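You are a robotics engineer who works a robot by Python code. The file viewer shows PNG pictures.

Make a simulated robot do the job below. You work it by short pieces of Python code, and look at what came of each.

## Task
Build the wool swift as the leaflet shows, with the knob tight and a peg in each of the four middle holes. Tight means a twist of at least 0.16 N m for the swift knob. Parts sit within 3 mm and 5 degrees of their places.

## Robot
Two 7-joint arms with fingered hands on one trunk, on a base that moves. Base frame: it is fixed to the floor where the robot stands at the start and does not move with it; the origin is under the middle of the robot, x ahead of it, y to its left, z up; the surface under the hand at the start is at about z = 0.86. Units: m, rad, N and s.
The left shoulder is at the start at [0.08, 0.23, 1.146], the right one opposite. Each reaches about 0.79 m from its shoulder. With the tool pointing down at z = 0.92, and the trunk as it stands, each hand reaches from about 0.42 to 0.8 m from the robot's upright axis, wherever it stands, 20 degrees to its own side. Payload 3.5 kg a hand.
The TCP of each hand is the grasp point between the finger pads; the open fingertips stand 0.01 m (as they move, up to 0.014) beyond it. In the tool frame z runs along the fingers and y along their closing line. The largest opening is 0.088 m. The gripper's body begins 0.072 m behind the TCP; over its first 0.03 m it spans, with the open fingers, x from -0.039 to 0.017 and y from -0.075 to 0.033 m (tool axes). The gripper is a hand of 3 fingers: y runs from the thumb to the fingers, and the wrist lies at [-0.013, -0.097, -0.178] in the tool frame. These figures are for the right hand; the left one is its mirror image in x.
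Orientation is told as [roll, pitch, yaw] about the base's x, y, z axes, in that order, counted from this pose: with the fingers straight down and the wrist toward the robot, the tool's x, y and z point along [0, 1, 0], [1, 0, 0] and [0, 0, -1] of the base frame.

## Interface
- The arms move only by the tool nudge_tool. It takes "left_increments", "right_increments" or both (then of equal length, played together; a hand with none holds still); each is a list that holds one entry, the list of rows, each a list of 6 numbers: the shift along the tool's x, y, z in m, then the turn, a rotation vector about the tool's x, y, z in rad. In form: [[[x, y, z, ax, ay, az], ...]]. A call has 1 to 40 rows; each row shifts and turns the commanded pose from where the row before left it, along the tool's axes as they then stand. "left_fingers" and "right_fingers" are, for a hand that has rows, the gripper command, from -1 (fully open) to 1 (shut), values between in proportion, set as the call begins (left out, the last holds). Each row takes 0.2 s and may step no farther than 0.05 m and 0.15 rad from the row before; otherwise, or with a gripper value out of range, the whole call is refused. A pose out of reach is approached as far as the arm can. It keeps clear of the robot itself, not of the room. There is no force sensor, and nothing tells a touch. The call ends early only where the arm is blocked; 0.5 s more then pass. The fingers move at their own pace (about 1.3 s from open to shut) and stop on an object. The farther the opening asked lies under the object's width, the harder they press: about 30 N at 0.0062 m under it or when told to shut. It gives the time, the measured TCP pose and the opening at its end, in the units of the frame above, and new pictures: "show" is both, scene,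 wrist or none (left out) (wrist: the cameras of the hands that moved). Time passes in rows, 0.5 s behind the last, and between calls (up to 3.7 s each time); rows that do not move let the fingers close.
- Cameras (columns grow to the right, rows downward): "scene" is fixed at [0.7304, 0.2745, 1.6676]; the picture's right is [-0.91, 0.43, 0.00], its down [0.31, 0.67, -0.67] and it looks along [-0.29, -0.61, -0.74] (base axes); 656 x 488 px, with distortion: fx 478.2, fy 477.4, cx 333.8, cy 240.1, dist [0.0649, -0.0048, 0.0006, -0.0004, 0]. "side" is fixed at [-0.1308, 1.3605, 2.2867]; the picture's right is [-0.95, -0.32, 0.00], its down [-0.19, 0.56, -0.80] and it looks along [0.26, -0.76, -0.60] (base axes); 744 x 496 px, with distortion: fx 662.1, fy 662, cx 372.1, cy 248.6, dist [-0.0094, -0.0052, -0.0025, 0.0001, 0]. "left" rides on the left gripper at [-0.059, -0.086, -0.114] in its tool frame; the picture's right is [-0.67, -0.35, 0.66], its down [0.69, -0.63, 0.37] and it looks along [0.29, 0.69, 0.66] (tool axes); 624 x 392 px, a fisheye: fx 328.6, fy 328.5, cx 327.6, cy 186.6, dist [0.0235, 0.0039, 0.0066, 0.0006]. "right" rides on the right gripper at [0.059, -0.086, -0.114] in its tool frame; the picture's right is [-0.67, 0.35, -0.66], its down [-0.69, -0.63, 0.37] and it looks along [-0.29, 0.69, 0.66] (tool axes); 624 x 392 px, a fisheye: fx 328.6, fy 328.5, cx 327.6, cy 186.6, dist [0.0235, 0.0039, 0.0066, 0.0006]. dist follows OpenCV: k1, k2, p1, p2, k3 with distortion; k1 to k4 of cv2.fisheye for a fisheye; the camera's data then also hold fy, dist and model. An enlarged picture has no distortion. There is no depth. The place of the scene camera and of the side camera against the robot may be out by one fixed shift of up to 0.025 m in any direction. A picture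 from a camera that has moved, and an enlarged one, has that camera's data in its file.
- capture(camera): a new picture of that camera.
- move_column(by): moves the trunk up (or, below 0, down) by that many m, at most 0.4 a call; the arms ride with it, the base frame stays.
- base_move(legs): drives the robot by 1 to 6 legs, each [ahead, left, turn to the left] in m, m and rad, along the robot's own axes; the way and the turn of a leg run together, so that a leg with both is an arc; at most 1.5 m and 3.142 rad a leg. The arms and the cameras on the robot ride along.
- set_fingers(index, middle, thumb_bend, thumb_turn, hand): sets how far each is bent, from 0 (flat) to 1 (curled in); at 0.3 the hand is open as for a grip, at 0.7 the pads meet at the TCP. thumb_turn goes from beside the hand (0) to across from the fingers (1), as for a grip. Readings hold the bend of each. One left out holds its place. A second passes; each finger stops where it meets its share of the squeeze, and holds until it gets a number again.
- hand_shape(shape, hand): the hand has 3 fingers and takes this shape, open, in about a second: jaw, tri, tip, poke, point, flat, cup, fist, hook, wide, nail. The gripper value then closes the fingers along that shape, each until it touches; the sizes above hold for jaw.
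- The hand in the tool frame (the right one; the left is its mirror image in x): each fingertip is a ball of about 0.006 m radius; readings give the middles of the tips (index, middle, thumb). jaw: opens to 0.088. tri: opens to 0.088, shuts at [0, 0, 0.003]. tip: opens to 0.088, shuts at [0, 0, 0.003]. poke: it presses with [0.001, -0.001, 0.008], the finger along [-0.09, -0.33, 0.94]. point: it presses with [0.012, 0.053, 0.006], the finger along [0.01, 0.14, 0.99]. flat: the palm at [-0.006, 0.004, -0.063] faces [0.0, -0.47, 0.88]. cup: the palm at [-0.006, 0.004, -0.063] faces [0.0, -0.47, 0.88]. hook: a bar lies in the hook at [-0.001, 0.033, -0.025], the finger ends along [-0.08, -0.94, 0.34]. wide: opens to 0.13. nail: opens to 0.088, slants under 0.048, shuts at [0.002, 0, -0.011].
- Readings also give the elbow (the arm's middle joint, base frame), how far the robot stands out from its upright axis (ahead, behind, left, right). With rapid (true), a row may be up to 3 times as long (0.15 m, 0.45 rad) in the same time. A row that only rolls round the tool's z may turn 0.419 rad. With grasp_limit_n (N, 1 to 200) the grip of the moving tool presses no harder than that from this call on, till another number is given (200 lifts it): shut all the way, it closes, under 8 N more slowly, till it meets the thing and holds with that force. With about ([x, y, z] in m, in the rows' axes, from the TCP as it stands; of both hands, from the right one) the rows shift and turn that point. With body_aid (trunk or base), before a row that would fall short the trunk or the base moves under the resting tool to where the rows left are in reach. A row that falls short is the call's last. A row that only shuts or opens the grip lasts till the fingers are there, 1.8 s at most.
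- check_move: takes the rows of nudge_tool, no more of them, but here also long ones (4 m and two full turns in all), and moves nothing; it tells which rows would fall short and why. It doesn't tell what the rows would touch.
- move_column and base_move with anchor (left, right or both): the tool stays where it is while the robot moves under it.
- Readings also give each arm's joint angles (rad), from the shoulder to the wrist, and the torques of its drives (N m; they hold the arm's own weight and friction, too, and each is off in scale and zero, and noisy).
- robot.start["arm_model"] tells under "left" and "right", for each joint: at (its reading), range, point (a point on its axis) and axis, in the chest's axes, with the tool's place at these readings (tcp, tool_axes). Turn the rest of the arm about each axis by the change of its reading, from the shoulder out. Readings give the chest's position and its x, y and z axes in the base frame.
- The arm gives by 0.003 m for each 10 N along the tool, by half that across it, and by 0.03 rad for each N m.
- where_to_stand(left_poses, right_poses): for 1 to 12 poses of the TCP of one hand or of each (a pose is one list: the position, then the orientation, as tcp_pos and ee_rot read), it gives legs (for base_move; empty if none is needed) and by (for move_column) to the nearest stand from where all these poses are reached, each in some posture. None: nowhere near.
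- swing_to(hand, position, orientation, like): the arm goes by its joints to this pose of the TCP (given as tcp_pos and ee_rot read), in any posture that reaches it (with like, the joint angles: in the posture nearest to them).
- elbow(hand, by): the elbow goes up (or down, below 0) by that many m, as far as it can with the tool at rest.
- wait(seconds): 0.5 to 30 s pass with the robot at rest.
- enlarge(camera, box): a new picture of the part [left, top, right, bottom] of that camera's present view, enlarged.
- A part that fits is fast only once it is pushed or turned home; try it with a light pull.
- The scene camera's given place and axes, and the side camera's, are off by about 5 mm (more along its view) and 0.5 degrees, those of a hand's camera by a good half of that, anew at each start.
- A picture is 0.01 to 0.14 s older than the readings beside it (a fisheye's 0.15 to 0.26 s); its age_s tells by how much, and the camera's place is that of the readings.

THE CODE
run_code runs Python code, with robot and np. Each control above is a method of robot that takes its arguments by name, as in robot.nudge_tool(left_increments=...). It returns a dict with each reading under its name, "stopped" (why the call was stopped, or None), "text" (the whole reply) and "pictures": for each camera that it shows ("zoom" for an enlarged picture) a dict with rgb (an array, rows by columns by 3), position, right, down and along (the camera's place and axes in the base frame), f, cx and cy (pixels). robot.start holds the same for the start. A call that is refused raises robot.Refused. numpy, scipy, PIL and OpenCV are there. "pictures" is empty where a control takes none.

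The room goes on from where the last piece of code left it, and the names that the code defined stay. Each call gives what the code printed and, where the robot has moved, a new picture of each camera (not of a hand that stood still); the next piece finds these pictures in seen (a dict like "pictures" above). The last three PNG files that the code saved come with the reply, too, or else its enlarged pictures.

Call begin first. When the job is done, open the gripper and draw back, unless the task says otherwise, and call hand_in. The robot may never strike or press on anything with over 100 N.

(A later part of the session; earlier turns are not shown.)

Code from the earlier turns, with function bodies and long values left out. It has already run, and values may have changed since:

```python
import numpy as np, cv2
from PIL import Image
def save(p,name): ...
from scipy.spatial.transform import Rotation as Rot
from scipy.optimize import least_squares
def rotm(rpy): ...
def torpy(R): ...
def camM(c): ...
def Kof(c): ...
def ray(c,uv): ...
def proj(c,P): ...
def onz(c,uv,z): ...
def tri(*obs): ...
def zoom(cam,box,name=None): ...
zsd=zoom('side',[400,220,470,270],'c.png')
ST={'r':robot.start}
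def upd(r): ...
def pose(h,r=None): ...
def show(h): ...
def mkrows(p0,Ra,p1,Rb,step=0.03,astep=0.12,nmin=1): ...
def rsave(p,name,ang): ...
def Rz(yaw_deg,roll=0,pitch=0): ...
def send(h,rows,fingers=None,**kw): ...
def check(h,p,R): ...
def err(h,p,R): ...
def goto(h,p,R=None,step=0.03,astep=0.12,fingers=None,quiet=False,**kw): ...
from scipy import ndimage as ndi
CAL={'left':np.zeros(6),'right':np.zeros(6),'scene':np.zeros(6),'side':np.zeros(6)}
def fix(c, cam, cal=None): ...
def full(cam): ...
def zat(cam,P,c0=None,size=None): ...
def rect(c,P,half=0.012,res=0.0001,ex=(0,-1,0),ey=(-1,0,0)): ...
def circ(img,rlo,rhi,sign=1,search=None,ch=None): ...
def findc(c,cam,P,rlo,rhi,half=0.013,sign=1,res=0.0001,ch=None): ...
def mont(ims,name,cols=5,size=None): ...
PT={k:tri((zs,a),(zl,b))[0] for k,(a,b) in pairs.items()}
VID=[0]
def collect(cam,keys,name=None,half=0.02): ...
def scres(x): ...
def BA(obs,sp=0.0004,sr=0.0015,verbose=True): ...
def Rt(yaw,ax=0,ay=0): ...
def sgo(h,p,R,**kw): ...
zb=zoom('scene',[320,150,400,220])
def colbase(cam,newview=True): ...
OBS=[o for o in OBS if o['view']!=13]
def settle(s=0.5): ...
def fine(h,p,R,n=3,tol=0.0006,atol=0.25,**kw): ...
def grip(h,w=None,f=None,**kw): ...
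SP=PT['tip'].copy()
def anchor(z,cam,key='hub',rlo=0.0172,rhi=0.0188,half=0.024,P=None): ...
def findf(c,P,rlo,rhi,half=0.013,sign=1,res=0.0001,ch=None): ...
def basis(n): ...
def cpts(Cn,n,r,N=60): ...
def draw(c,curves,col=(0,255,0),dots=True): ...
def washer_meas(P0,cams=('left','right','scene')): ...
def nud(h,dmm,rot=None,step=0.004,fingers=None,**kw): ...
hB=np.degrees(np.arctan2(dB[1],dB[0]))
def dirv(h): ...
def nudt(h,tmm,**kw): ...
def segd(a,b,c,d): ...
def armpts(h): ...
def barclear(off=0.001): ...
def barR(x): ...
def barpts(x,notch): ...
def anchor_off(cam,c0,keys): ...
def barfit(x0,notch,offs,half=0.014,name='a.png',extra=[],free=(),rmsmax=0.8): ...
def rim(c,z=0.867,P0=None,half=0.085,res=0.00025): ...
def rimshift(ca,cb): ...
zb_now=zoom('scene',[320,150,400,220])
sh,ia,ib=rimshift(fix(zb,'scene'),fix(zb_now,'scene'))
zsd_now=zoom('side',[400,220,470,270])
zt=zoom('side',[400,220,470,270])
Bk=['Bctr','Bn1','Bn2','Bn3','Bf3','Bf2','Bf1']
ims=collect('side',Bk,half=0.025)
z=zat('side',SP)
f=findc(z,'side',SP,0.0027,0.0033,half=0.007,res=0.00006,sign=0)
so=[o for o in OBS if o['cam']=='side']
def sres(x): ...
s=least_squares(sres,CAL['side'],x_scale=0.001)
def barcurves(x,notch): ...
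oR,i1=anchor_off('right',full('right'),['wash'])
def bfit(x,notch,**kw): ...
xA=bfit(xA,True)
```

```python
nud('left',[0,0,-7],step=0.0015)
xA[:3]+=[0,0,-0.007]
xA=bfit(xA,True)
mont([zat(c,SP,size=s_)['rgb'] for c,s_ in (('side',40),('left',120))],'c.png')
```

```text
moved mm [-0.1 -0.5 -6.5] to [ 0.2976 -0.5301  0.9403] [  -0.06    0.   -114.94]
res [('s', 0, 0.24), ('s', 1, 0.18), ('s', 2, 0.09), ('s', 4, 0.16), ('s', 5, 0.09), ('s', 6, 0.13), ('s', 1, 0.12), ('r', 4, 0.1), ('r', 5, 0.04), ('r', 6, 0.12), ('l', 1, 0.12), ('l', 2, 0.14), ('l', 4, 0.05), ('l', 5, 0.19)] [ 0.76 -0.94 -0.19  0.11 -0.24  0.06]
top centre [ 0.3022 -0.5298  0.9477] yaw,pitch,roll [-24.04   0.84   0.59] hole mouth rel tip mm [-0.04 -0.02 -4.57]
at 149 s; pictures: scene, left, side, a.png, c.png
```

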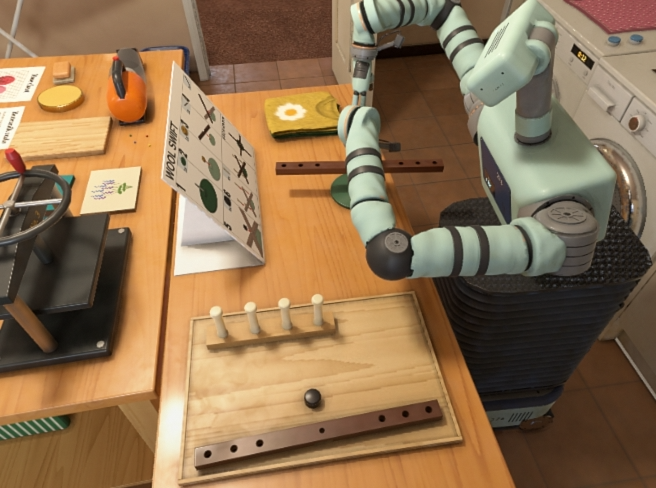

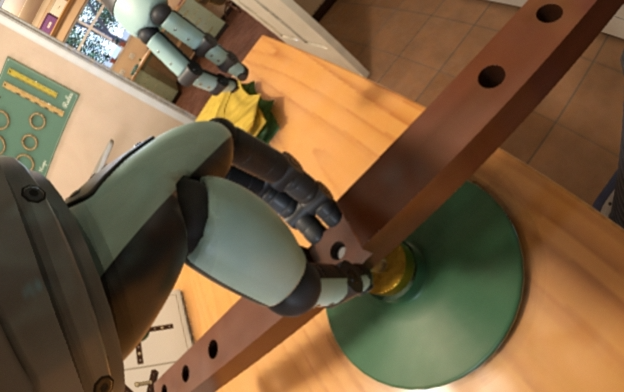

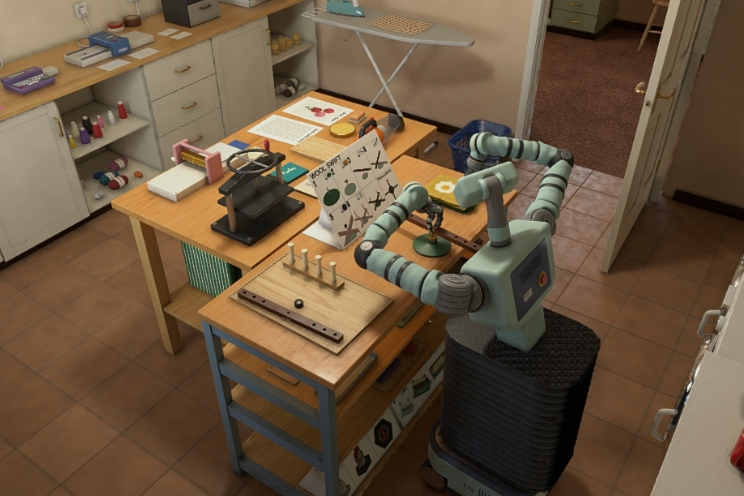

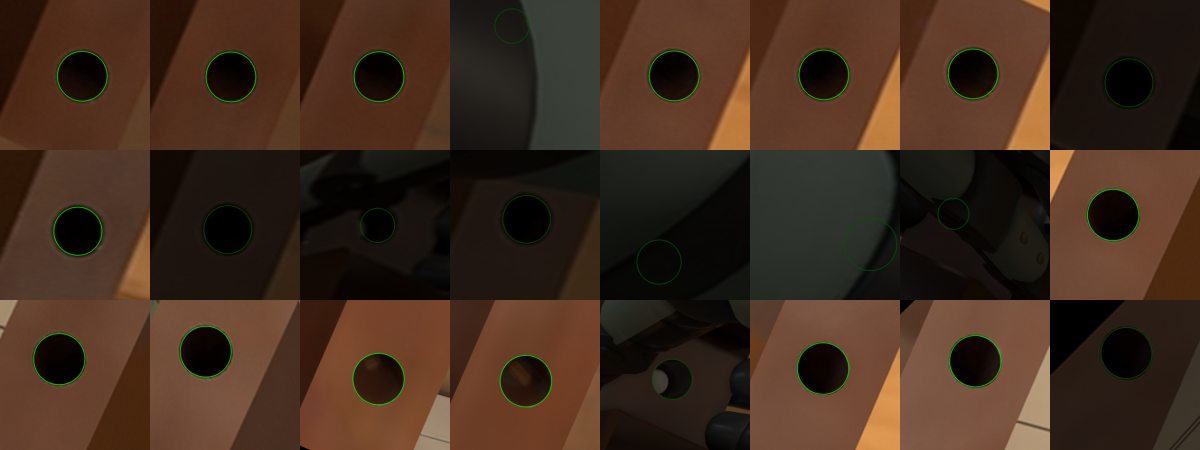

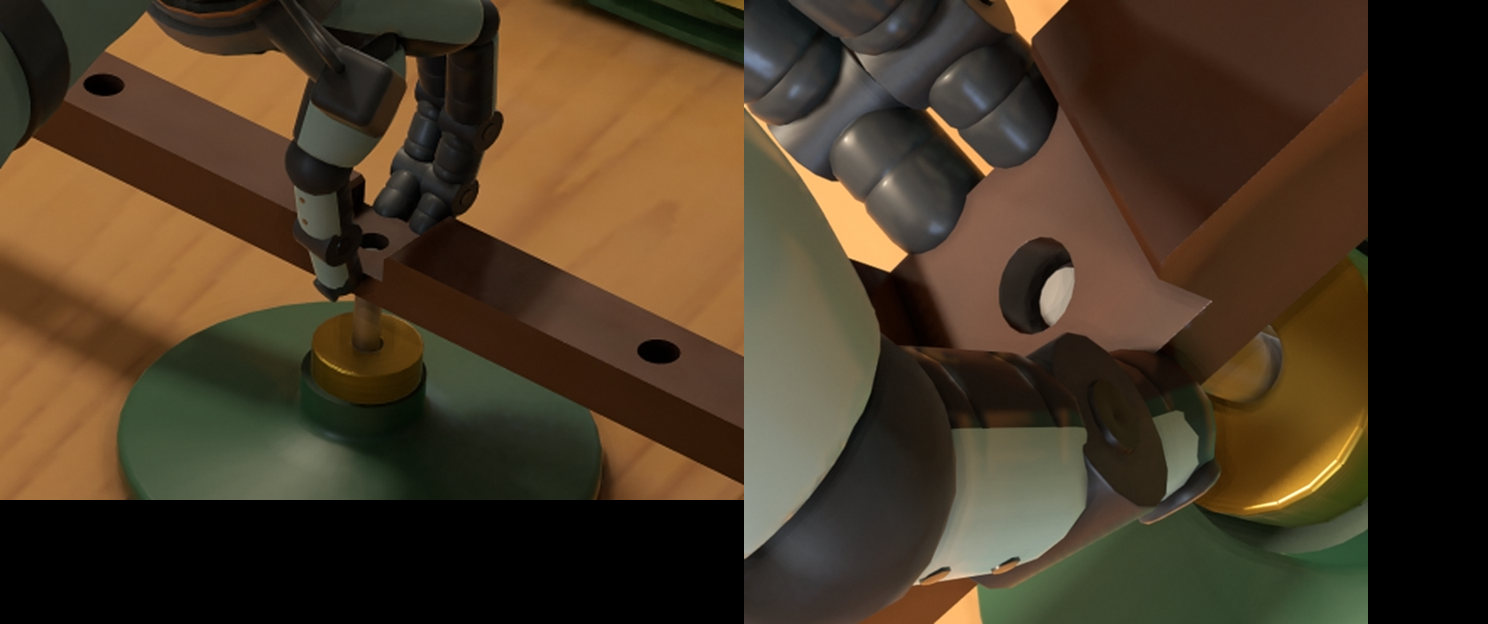

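```python
nud('left',[0,0,-13],step=0.002)
nud('left',[0.3,0,-13],step=0.002)
xA[:3]+=[0,0,-0.026]
xA=bfit(xA,True)
mont([zat(c,SP-[0,0,0.02],size=s_)['rgb'] for c,s_ in (('side',40),('left',120),('right',120))],'c.png')
```

```text
moved mm [  0.6   0.1 -14.4] to [ 0.2982 -0.53    0.9259] [  -0.06    0.   -114.94]
moved mm [ -0.2   1.2 -11.7] to [ 0.298  -0.5288  0.9142] [  -0.06   -0.11 -114.94]
res [('s', 0, 0.12), ('s', 1, 0.11), ('s', 2, 0.07), ('s', 4, 0.17), ('s', 5, 0.16), ('s', 6, 0.1), ('s', 1, 0.14), ('s', 2, 0.12), ('s', 4, 0.06), ('r', 4, 0.03), ('r', 5, 0.03), ('r', 6, 0.03), ('l', 1, 0.07), ('l', 2, 0.05), ('l', 4, 0.05), ('l', 5, 0.04), ('l', 6, 0.03)] [ 0.54 -0.59 -0.13  0.1   0.23  0.31]
top centre [ 0.3021 -0.5287  0.9216] yaw,pitch,roll [-23.7    0.08   0.59] hole mouth rel tip mm [  0.07   0.97 -30.62]
at 153 s; pictures: scene, left, side, a.png
```

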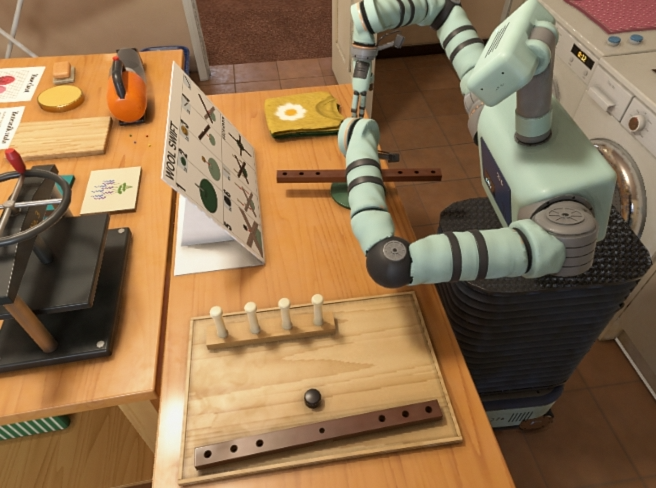

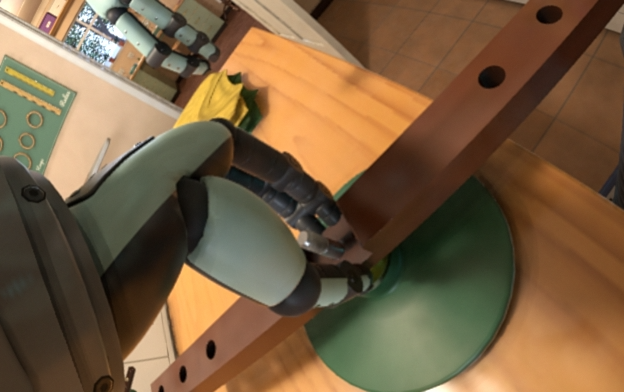

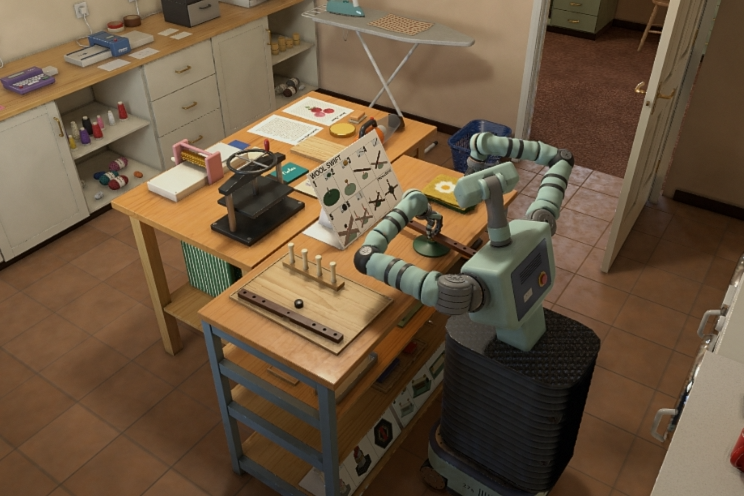

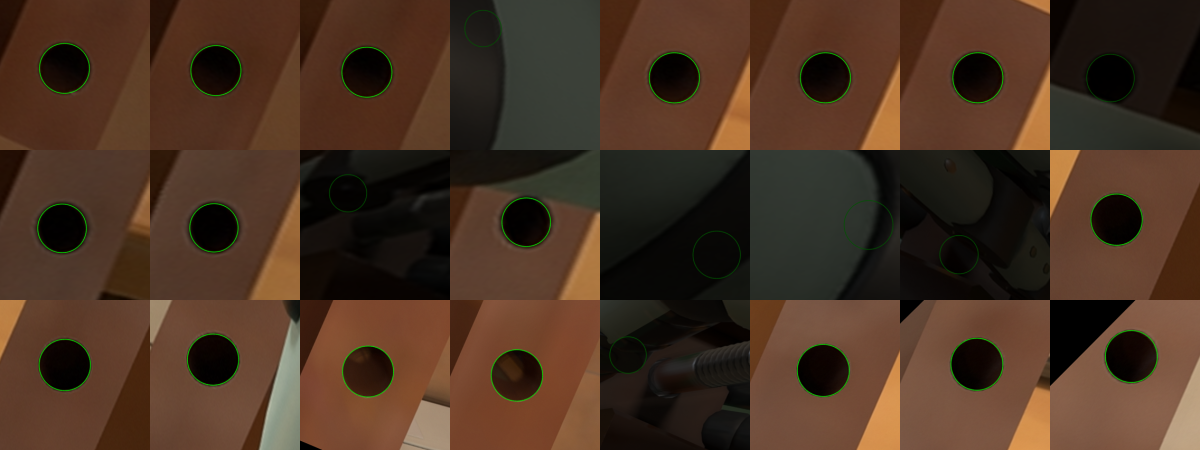

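```python
grip('left',0.046)
p,R=pose('left'); goto('left',p+[0,0,0.07],R,step=0.012)
sgo('left',[0.38,-0.38,1.03],Rz(-90))
sgo('right',[0.11,-0.735,0.99],Rt(40,20,0))
sgo('left',[0.52,-0.12,1.04],Rz(-85)); settle()
xA=barfit(xA,True,{'scene':np.zeros(3),'side':np.zeros(3),'right':np.array([0.001,0,0])},free=('right',),rmsmax=1.2,half=0.017)
zb_now=zoom('scene',[320,150,400,220]); sh,ia,ib=rimshift(fix(zb,'scene'),fix(zb_now,'scene')); save(zb_now,'b.png')
```

```text
open 0.0448 bend [0.49, 0.49, 0.49, 1.0] tips [[-0.0054, 0.0284, 0.0041], [0.0102, 0.0285, 0.0031], [0.0003, -0.0302, 0.0027]]
err mm,deg [ 0.4 -2.   1.1] [0.08 0.03 0.06]
left t 156.0 pos [ 0.2987 -0.53    0.9832] rpy [  -0.11    0.06 -114.88] open 0.0451 q [ 1.91  0.49 -0.98  1.66  2.15 -1.45  0.34] elb [ 0.414 -0.18   1.076]
err mm,deg [-0.4  0.2 -1.4] [-0.17  0.12 -0.3 ]
left t 157.6 pos [ 0.3796 -0.3798  1.0286] rpy [ -0.11  -0.17 -90.3 ] open 0.0451 q [ 1.87  1.06 -0.91  2.    2.25 -1.48  0.62] elb [ 0.416 -0.013  1.107]
err mm,deg [ 0.4 -1.7 -1.5] [ 0.   -0.   -0.18]
right t 158.9 pos [ 0.1104 -0.7367  0.9885] rpy [ 0.   20.   39.82] open 0.088 q [-0.69  1.57  1.47  2.17  2.8  -2.04  0.23] elb [-0.17  -0.794  1.079]
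err mm,deg [ 1.1 -0.9  1.9] [-0.05 -0.06 -0.2 ]
left t 161.9 pos [ 0.5211 -0.1209  1.0419] rpy [  0.06  -0.06 -85.2 ] open 0.0451 q [ 1.47  1.66 -0.69  1.66  2.76 -1.74 -0.11] elb [0.318 0.144 1.102]
res [('s', 0, 0.13), ('s', 1, 0.13), ('s', 2, 0.04), ('s', 4, 0.19), ('s', 5, 0.2), ('s', 6, 0.15), ('s', 0, 0.14), ('s', 1, 0.07), ('s', 2, 0.1), ('s', 4, 0.04), ('s', 5, 0.07), ('s', 6, 0.02), ('r', 4, 0.14), ('r', 5, 0.02), ('r', 6, 0.06)] [-0.47  0.85 -0.11]
top centre [ 0.3022 -0.5286  0.9217] yaw,pitch,roll [-23.81   0.1    0.59] hole mouth rel tip mm [  0.15   1.02 -30.56]
n 44 shift mm [0.03 0.06] rms 0.37
at 162 s; pictures: scene, right, left, side, a.png, b.png
```

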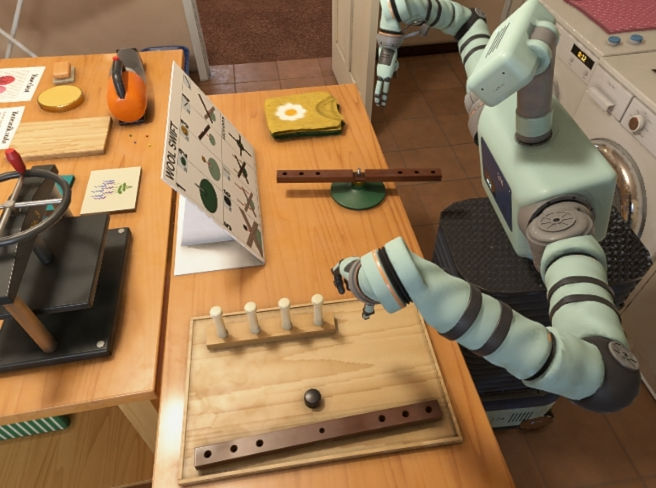

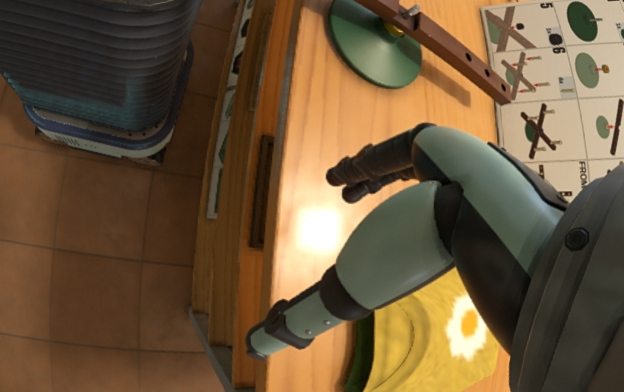

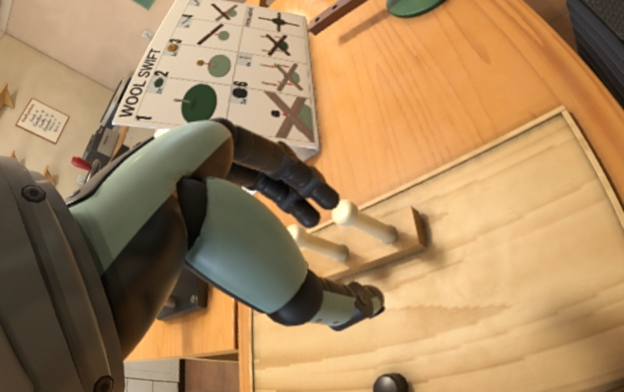

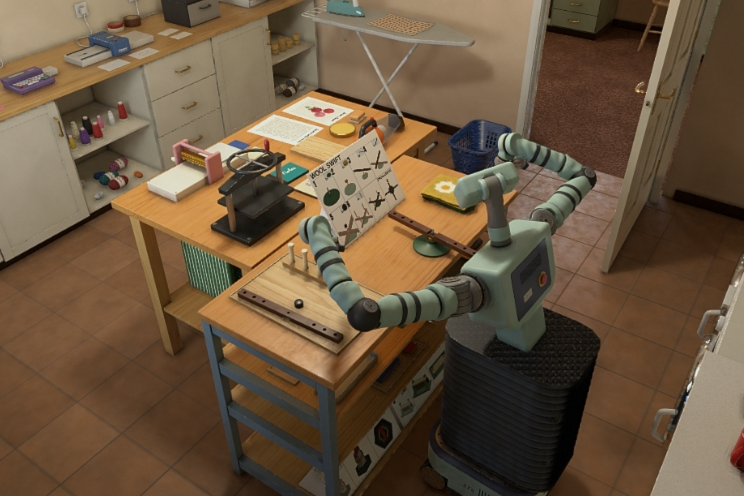

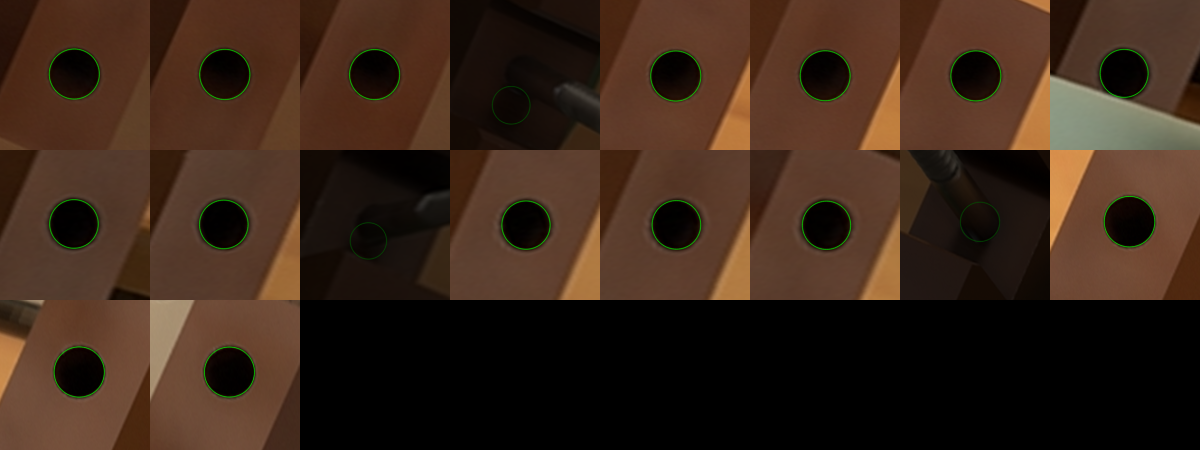

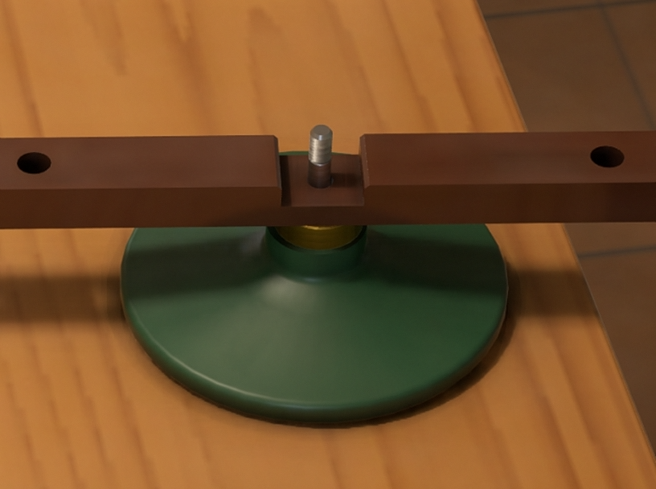

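```python
RB=Rz(hB-90); gB=PT['Bctr']+dirv(hB)*0.029
print(check('left',[gB[0],gB[1],0.95],RB))
sgo('left',[gB[0],gB[1],0.95],RB)
print(check('left',[gB[0],gB[1],0.879],RB))
settle()
z=zat('left',PT['Bctr'],size=200); save(z,'a.png')
```

```text
every row is in reach
left fingertips at the last pose, as now bent (base frame): [[0.646, -0.044, 0.946], [0.66, -0.048, 0.947], [0.664, 0.011, 0.947]]
err mm,deg [ 0.09  4.   -1.4 ] [-0.07  0.19  0.18]
left t 164.5 pos [ 0.6587 -0.0153  0.9486] rpy [  -0.17   -0.11 -103.53] open 0.0452 q [ 1.74  1.08 -0.8   0.22  2.85 -2.61 -0.71] elb [0.42 0.   1.08]
every row is in reach
left fingertips at the last pose, as now bent (base frame): [[0.646, -0.048, 0.876], [0.661, -0.052, 0.877], [0.665, 0.008, 0.878]]
at 165 s; pictures: scene, left, side, a.png
```

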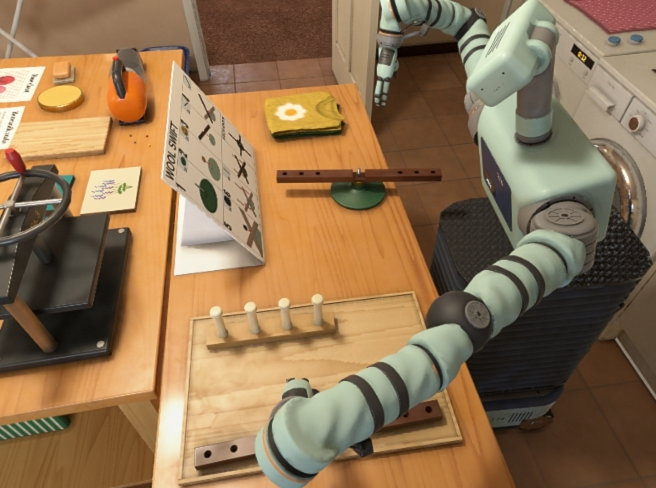

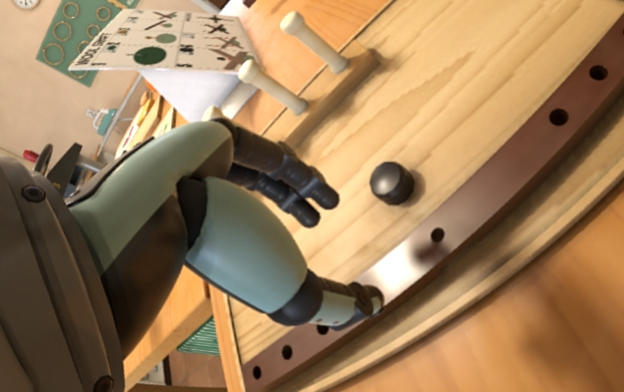

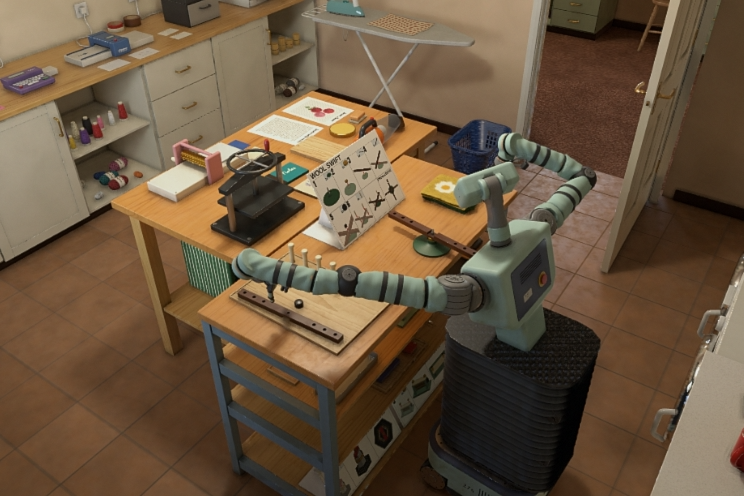

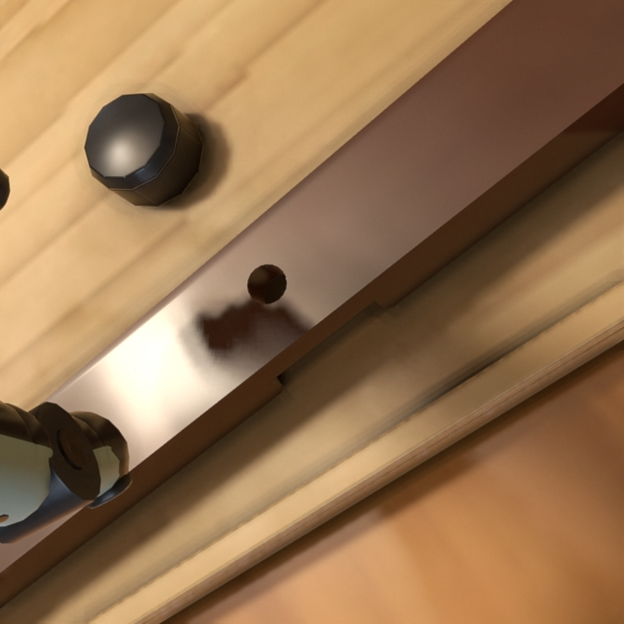

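```python
sgo('left',[gB[0],gB[1],0.905],RB,step=0.01); settle()
z=zat('left',PT['Bctr'],size=220)
im=rect(fix(z,'left'),gB*[1,1,0]+[0,0,0.874],0.06,0.0002,ex=dirv(hB),ey=dirv(hB-90))
for v in (-0.035,-0.029,0,0.029,0.035): cv2.circle(im,(300,int(300+v/0.0002)),3,(0,255,0),-1)
Image.fromarray(im).save('a.png')
z=zat('left',PT['Bctr']);f=findc(z,'left',PT['Bctr'],0.004,0.005); p,R=pose('left'); e=R.T@(f['Q']-p); print(f['r'],e)
```

```text
err mm,deg [-1.31 -1.9  -0.4 ] [0.19 0.07 0.18]
left t 166.5 pos [ 0.6573 -0.0212  0.9046] rpy [  -0.11    0.17 -103.53] open 0.0452 q [ 1.48  1.12 -0.56  0.51  2.68 -2.44 -0.72] elb [0.41  0.037 1.036]
0.004471011412938671 [-0.0287 -0.0031  0.0191]
at 167 s; pictures: scene, left, side, a.png
```

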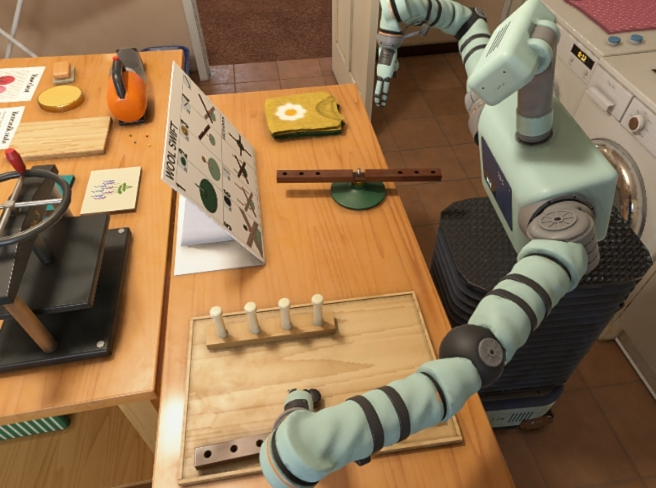

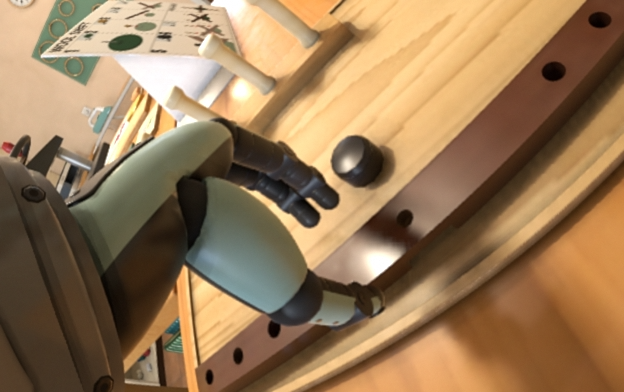

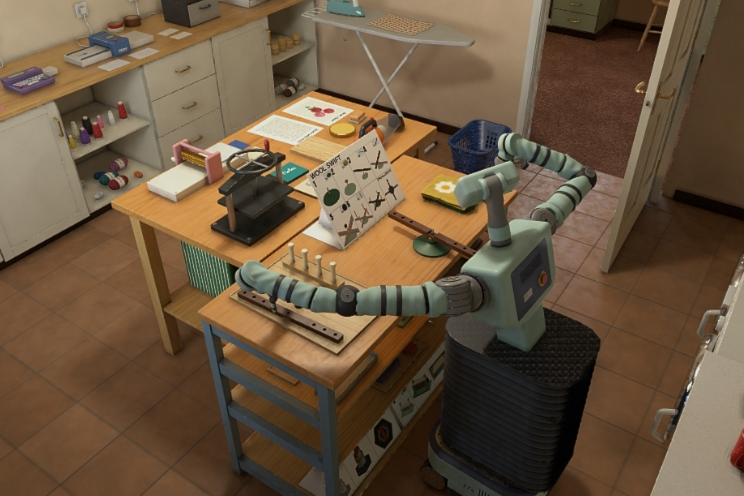

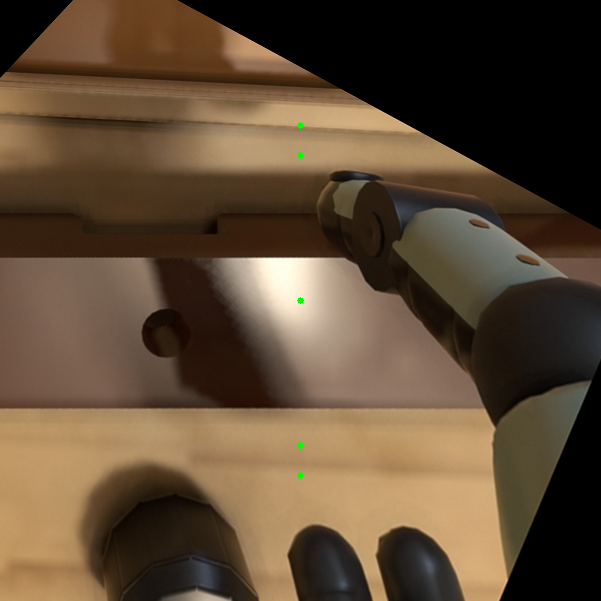

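```python
grip('left',0.040)
p,R=pose('left'); dd=R@np.array([0,-1.2,0]); nud('left',[dd[0],dd[1],-12],step=0.004)
z=zat('left',PT['Bctr']);f=findc(z,'left',PT['Bctr'],0.004,0.005); p,R=pose('left'); e=R.T@(f['Q']-p); print(f['r'],e)
dd=R@np.array([e[0]*1000+28.5,e[1]*1000+1,0])*0.6; nud('left',[dd[0],dd[1],(0.8795-p[2])*1000],step=0.003)
z=zat('left',PT['Bctr']);f=findc(z,'left',PT['Bctr'],0.004,0.005); p,R=pose('left'); e=R.T@(f['Q']-p); print(f['r'],e); show('left')
zoom('left',[240,150,440,350],'a.png'); save(zat('side',gB,size=50),'b.png')
```

```text
open 0.0403 bend [0.52, 0.52, 0.51, 1.0] tips [[-0.0052, 0.0261, 0.003], [0.0096, 0.0262, 0.0033], [-0.0002, -0.0267, 0.0018]]
moved mm [  0.2   0.2 -11.3] to [ 0.6576 -0.021   0.8935] [  -0.11    0.17 -103.65]
0.004484402987737301 [-0.0281 -0.0018  0.0079]
moved mm [  0.9   0.4 -14.1] to [ 0.6585 -0.0206  0.8794] [  -0.11    0.17 -103.53]
0.004479179041986677 [-0.0303 -0.0013 -0.0062]
left t 171.2 pos [ 0.6585 -0.0206  0.8794] rpy [  -0.11    0.17 -103.53] open 0.0403 q [ 1.43  1.11 -0.54  0.51  2.62 -2.38 -0.79] elb [0.411 0.035 1.024]
at 171 s; pictures: scene, left, side, a.png, b.png
```

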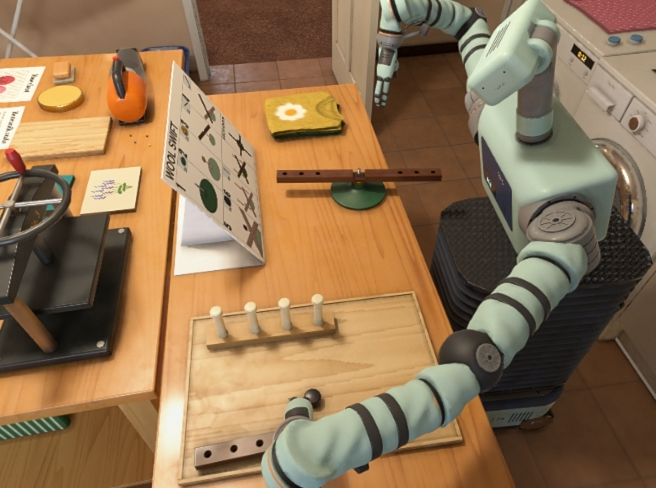

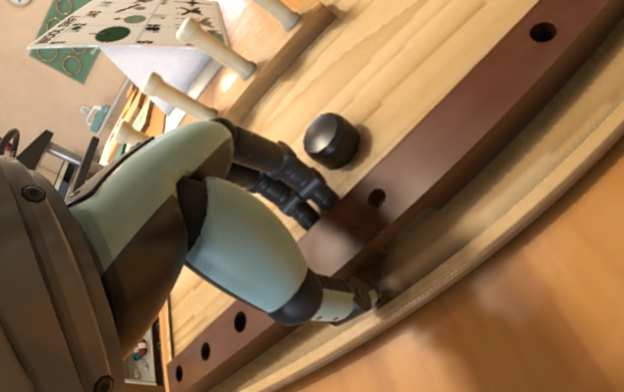

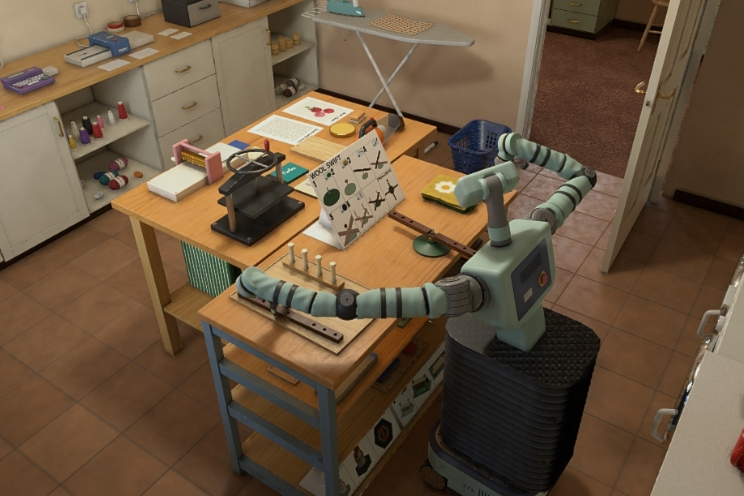

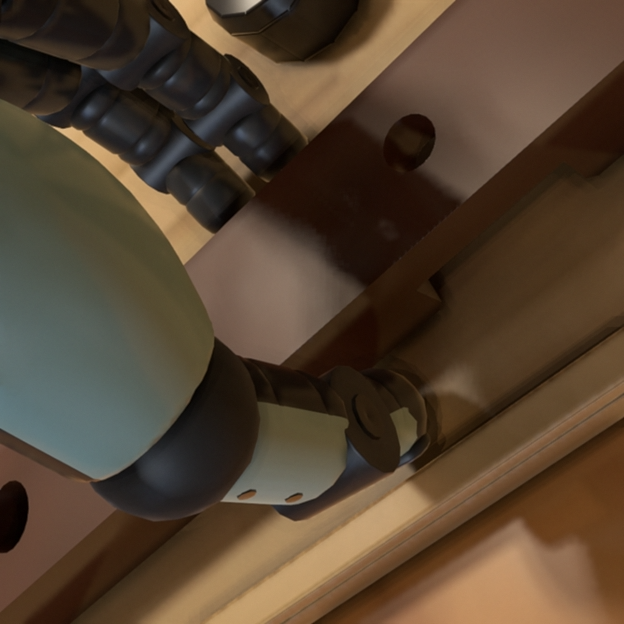

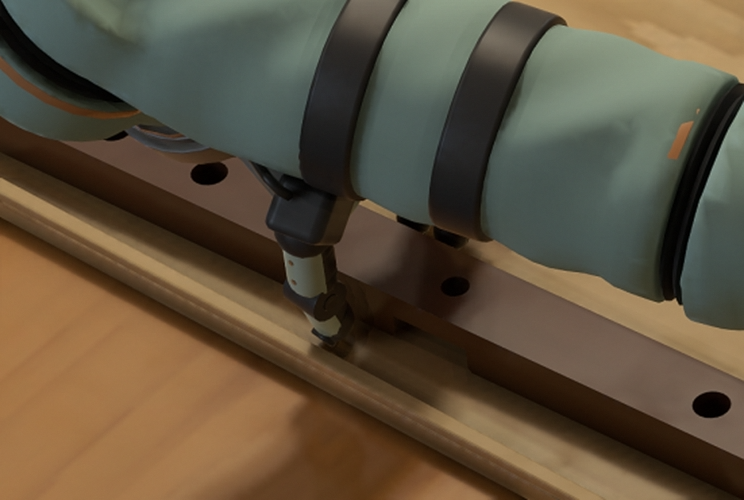

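```python
nudt('left',[-1.5,0,0])
grip('left',f=1,grasp_limit_n=30); settle(); print(ST['r']['left_fingertips'])
nud('left',[0,0,15],step=0.003); print(ST['r']['left_fingertips'])
xB=np.r_[PT['Bctr']+[0,0,0.013],np.radians(hB),0,0]
xB=barfit(xB,False,{'scene':np.zeros(3),'side':np.zeros(3),'left':np.zeros(3)},free=('left',),rmsmax=1.2,half=0.022)
zoom('side',[230,280,350,350],'b.png')
```

```text
moved mm [-1.9  2.2  1.1] to [ 0.6566 -0.0184  0.8805] [  -0.11    0.17 -103.65]
open 0.0247 bend [0.62, 0.61, 0.57, 1.0] tips [[-0.0047, 0.0162, 0.0032], [0.0091, 0.0157, 0.0031], [0.0003, -0.0185, 0.0022]]
[[-0.0002, 0.0145, 0.002], [0.0097, 0.0163, 0.0031], [0.0003, -0.0185, 0.0022]]
moved mm [ 2.8 -1.9 14.4] to [ 0.6592 -0.0203  0.8947] [   0.      0.06 -103.42]
[[-0.0082, 0.0155, 0.003], [0.0072, 0.0175, 0.0034], [0.0039, -0.0175, 0.0018]]
res [] [0. 0. 0.]
top centre [ 0.6304 -0.0124  0.8987] yaw,pitch,roll [-13.72   0.     0.  ] hole mouth rel tip mm [328.36 517.06 -44.55]
at 176 s; pictures: scene, left, side, a.png, b.png
```

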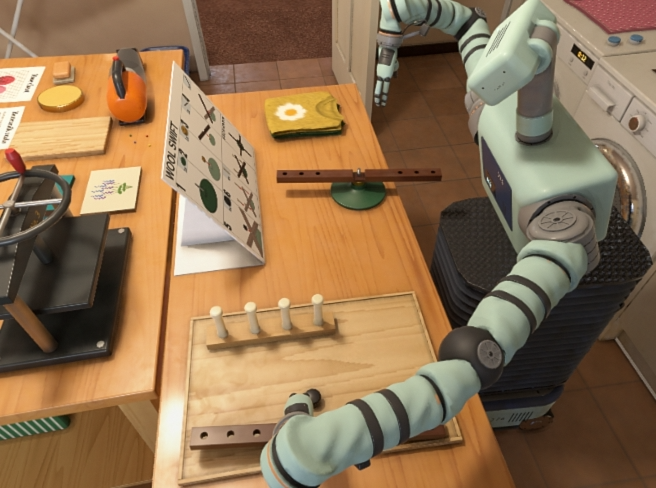

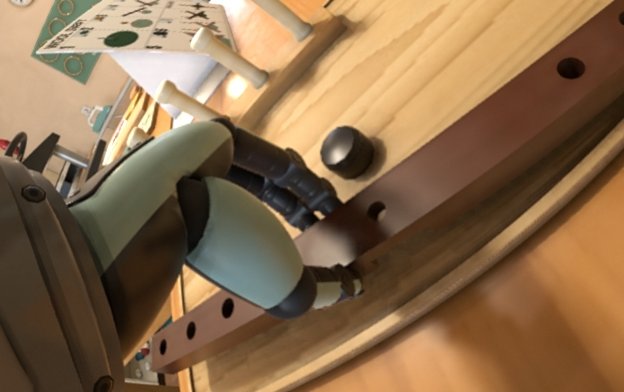

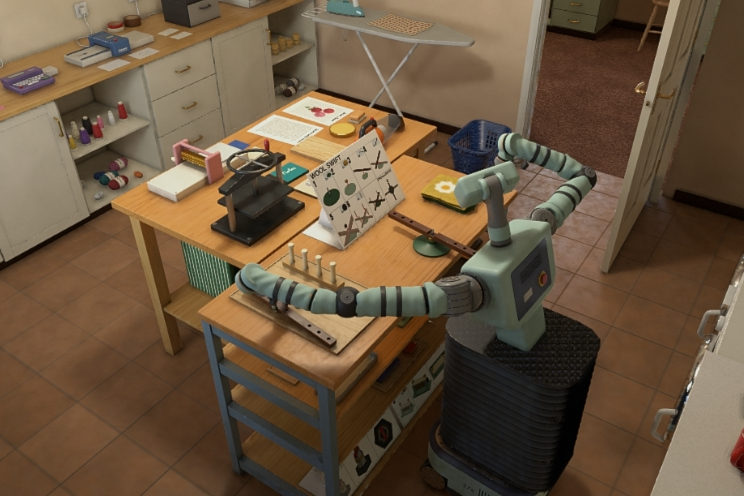

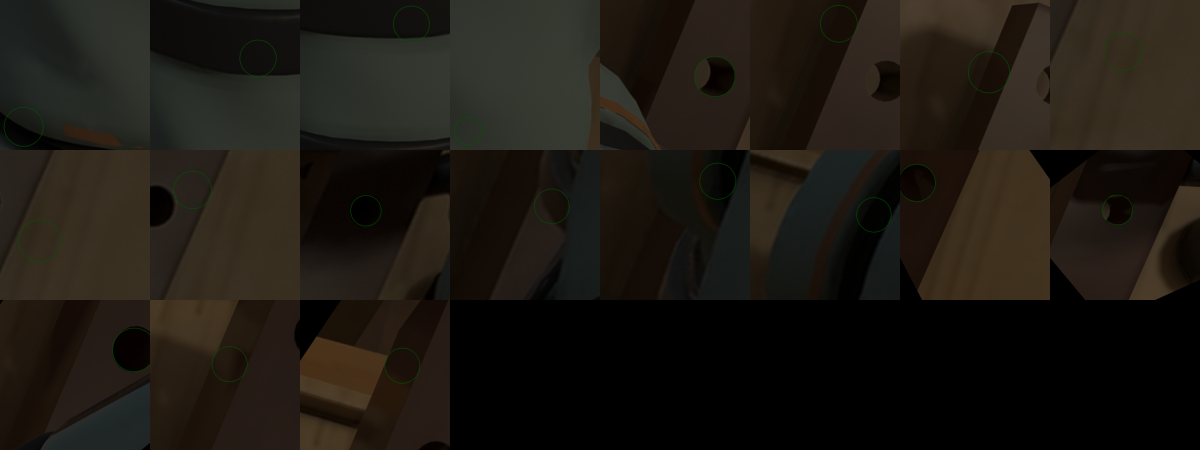

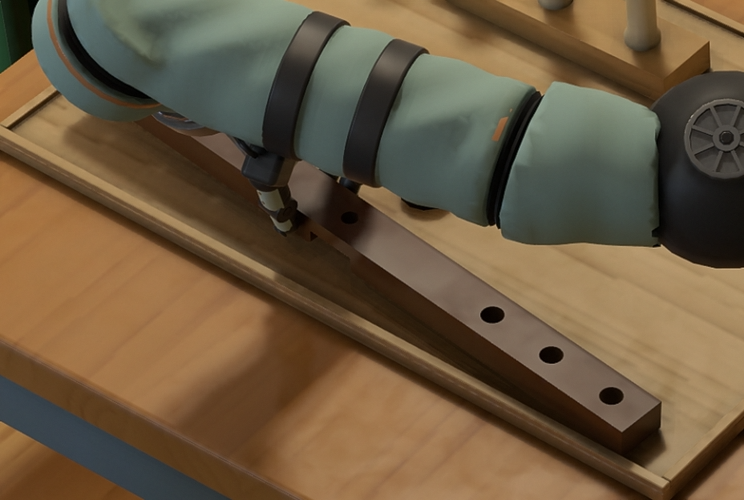

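```python
zs1=zoom('side',[230,280,350,350]); cs1=fix(zs1,'side'); sc=fix(full('scene'),'scene'); lc=fix(full('left'),'left')
obs=[(cs1,(611,396),0),(cs1,(551,355),1),(cs1,(492,315),2),(cs1,(349,217),3),(sc,(204,435),6),(sc,(230,433),5),(sc,(256,431),4),(lc,(570,68),2),(lc,(376,211),3),(lc,(228,308),4),(lc,(191,330),5),(lc,(163,347),6)]
def rough(obs,x0,notch=False):
    rs=[ray(c,uv)+(i,) for c,uv,i in obs]
    s=least_squares(lambda x:np.r_[np.concatenate([np.cross(barpts(x,notch)[i]-o,d_) for o,d_,i in rs])/0.001,x[5]/0.02],x0,x_scale=0.001); print(s.x[:3],np.degrees(s.x[3:])); return s.x
xB=rough(obs,xB)
xB=barfit(xB,False,{'scene':np.zeros(3),'side':np.zeros(3),'left':np.zeros(3)},free=('left',),rmsmax=1.5,half=0.016)
mont([draw(cs1,barcurves(xB,False)),draw(fix(zoom('left',[240,130,440,330]),'left'),barcurves(xB,False))],'b.png')
print(robot.wait(seconds=0.5)['left_fingertips'])
```

```text
[ 0.6346 -0.0101  0.899 ] [-21.1883  -3.7285   0.    ]
res [('s', 5, 0.06), ('s', 6, 0.07), ('s', 0, 0.06), ('s', 1, 0.06), ('s', 2, 0.02), ('l', 2, 0.17), ('l', 4, 0.13)] [-0.96  0.49 -0.59]
top centre [ 0.6343 -0.0093  0.899 ] yaw,pitch,roll [-21.29  -3.23   0.  ] hole mouth rel tip mm [332.67 520.04 -44.27]
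[[-0.0054, 0.0146, 0.003], [0.0102, 0.0162, 0.0038], [0.0039, -0.0175, 0.0018]]
at 177 s; pictures: scene, side, a.png, b.png
```

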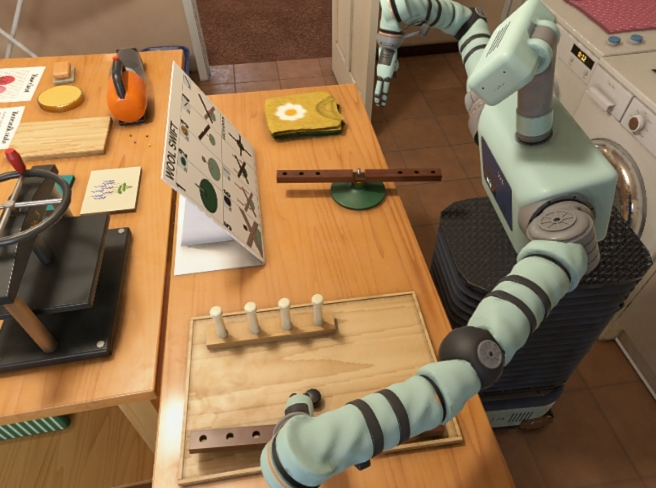

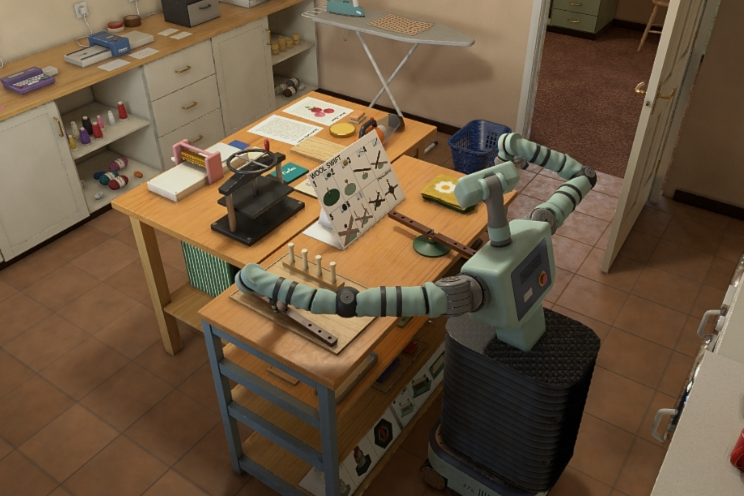

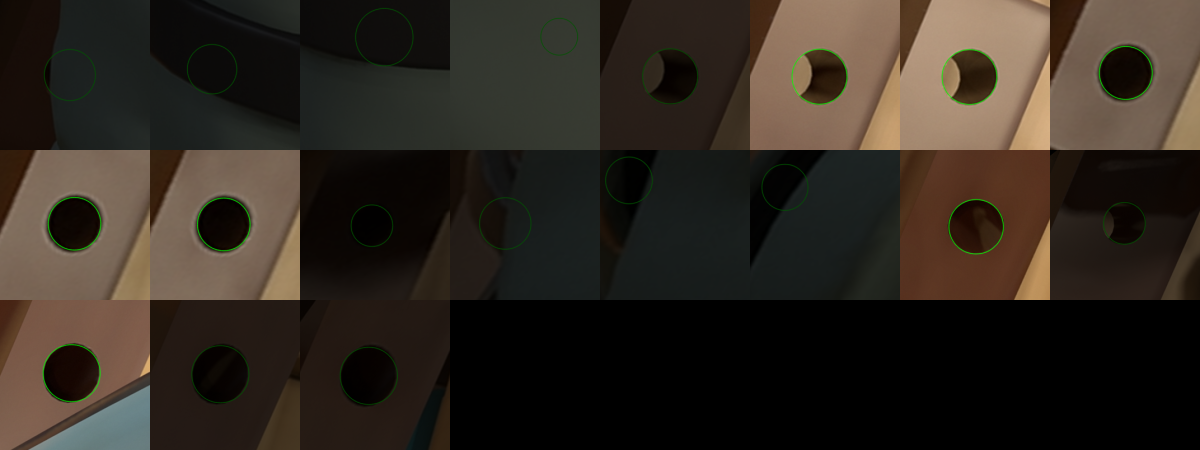

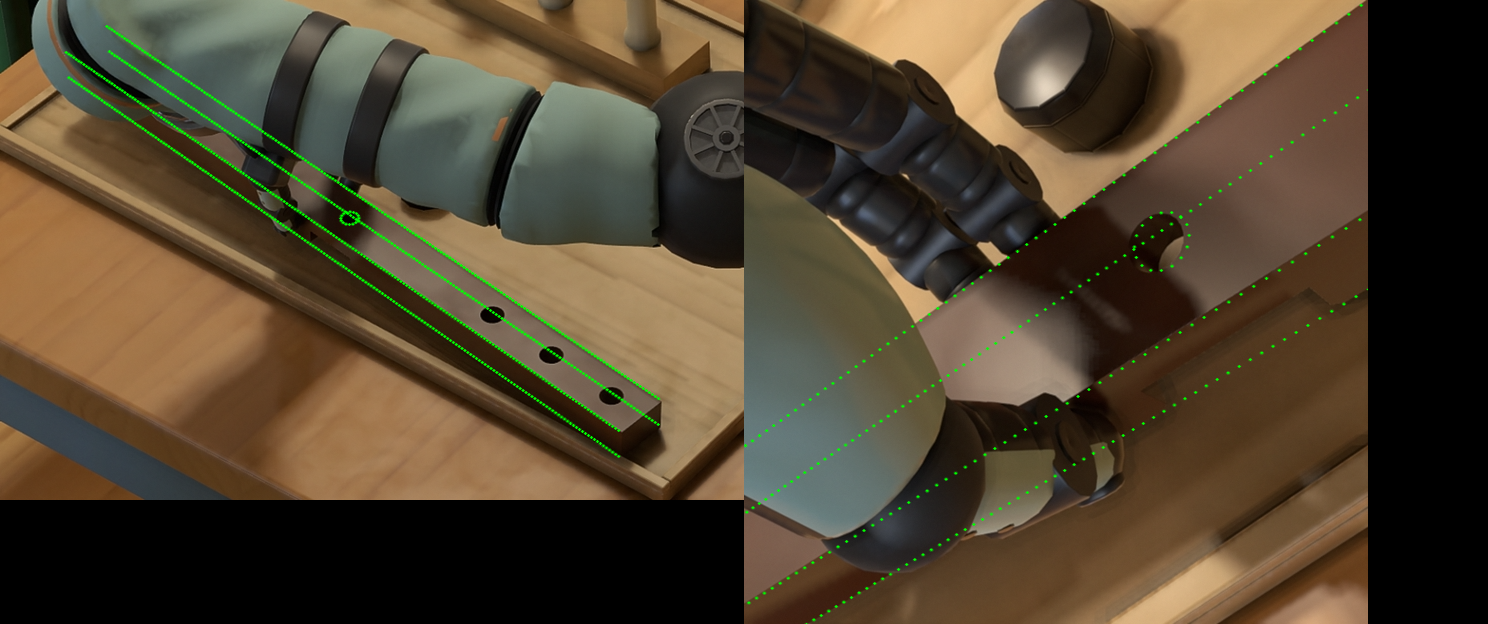

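```python
p,R=pose('left'); dd=R@np.array([0,6,0])
nud('left',[dd[0],dd[1],1],step=0.002,grasp_limit_n=20,fingers=1)
p,R=pose('left'); send('left',mkrows(p,R,p,Rot.from_rotvec([0,0,np.radians(4)]).as_matrix()@R,astep=0.012)); settle()
print(ST['r']['left_fingertips'])
zoom('side',[230,280,350,350],'a.png')
nud('left',[0,0,-15],step=0.002)
print(ST['r']['left_fingertips'])
zoom('side',[230,280,350,350],'b.png')
```

```text
moved mm [-3.7 -5.6  1.2] to [ 0.6555 -0.0259  0.8959] [  -0.11    0.11 -103.59]
[[-0.0062, 0.016, 0.0036], [0.0091, 0.0157, 0.003], [-0.0004, -0.0188, 0.0018]]
moved mm [  0.5   2.  -12.7] to [ 0.6552 -0.0244  0.8827] [  0.06   0.11 -99.64]
[[-0.0062, 0.016, 0.0036], [0.0091, 0.0157, 0.003], [-0.0004, -0.0188, 0.0018]]
at 183 s; pictures: scene, left, side, a.png, b.png
```

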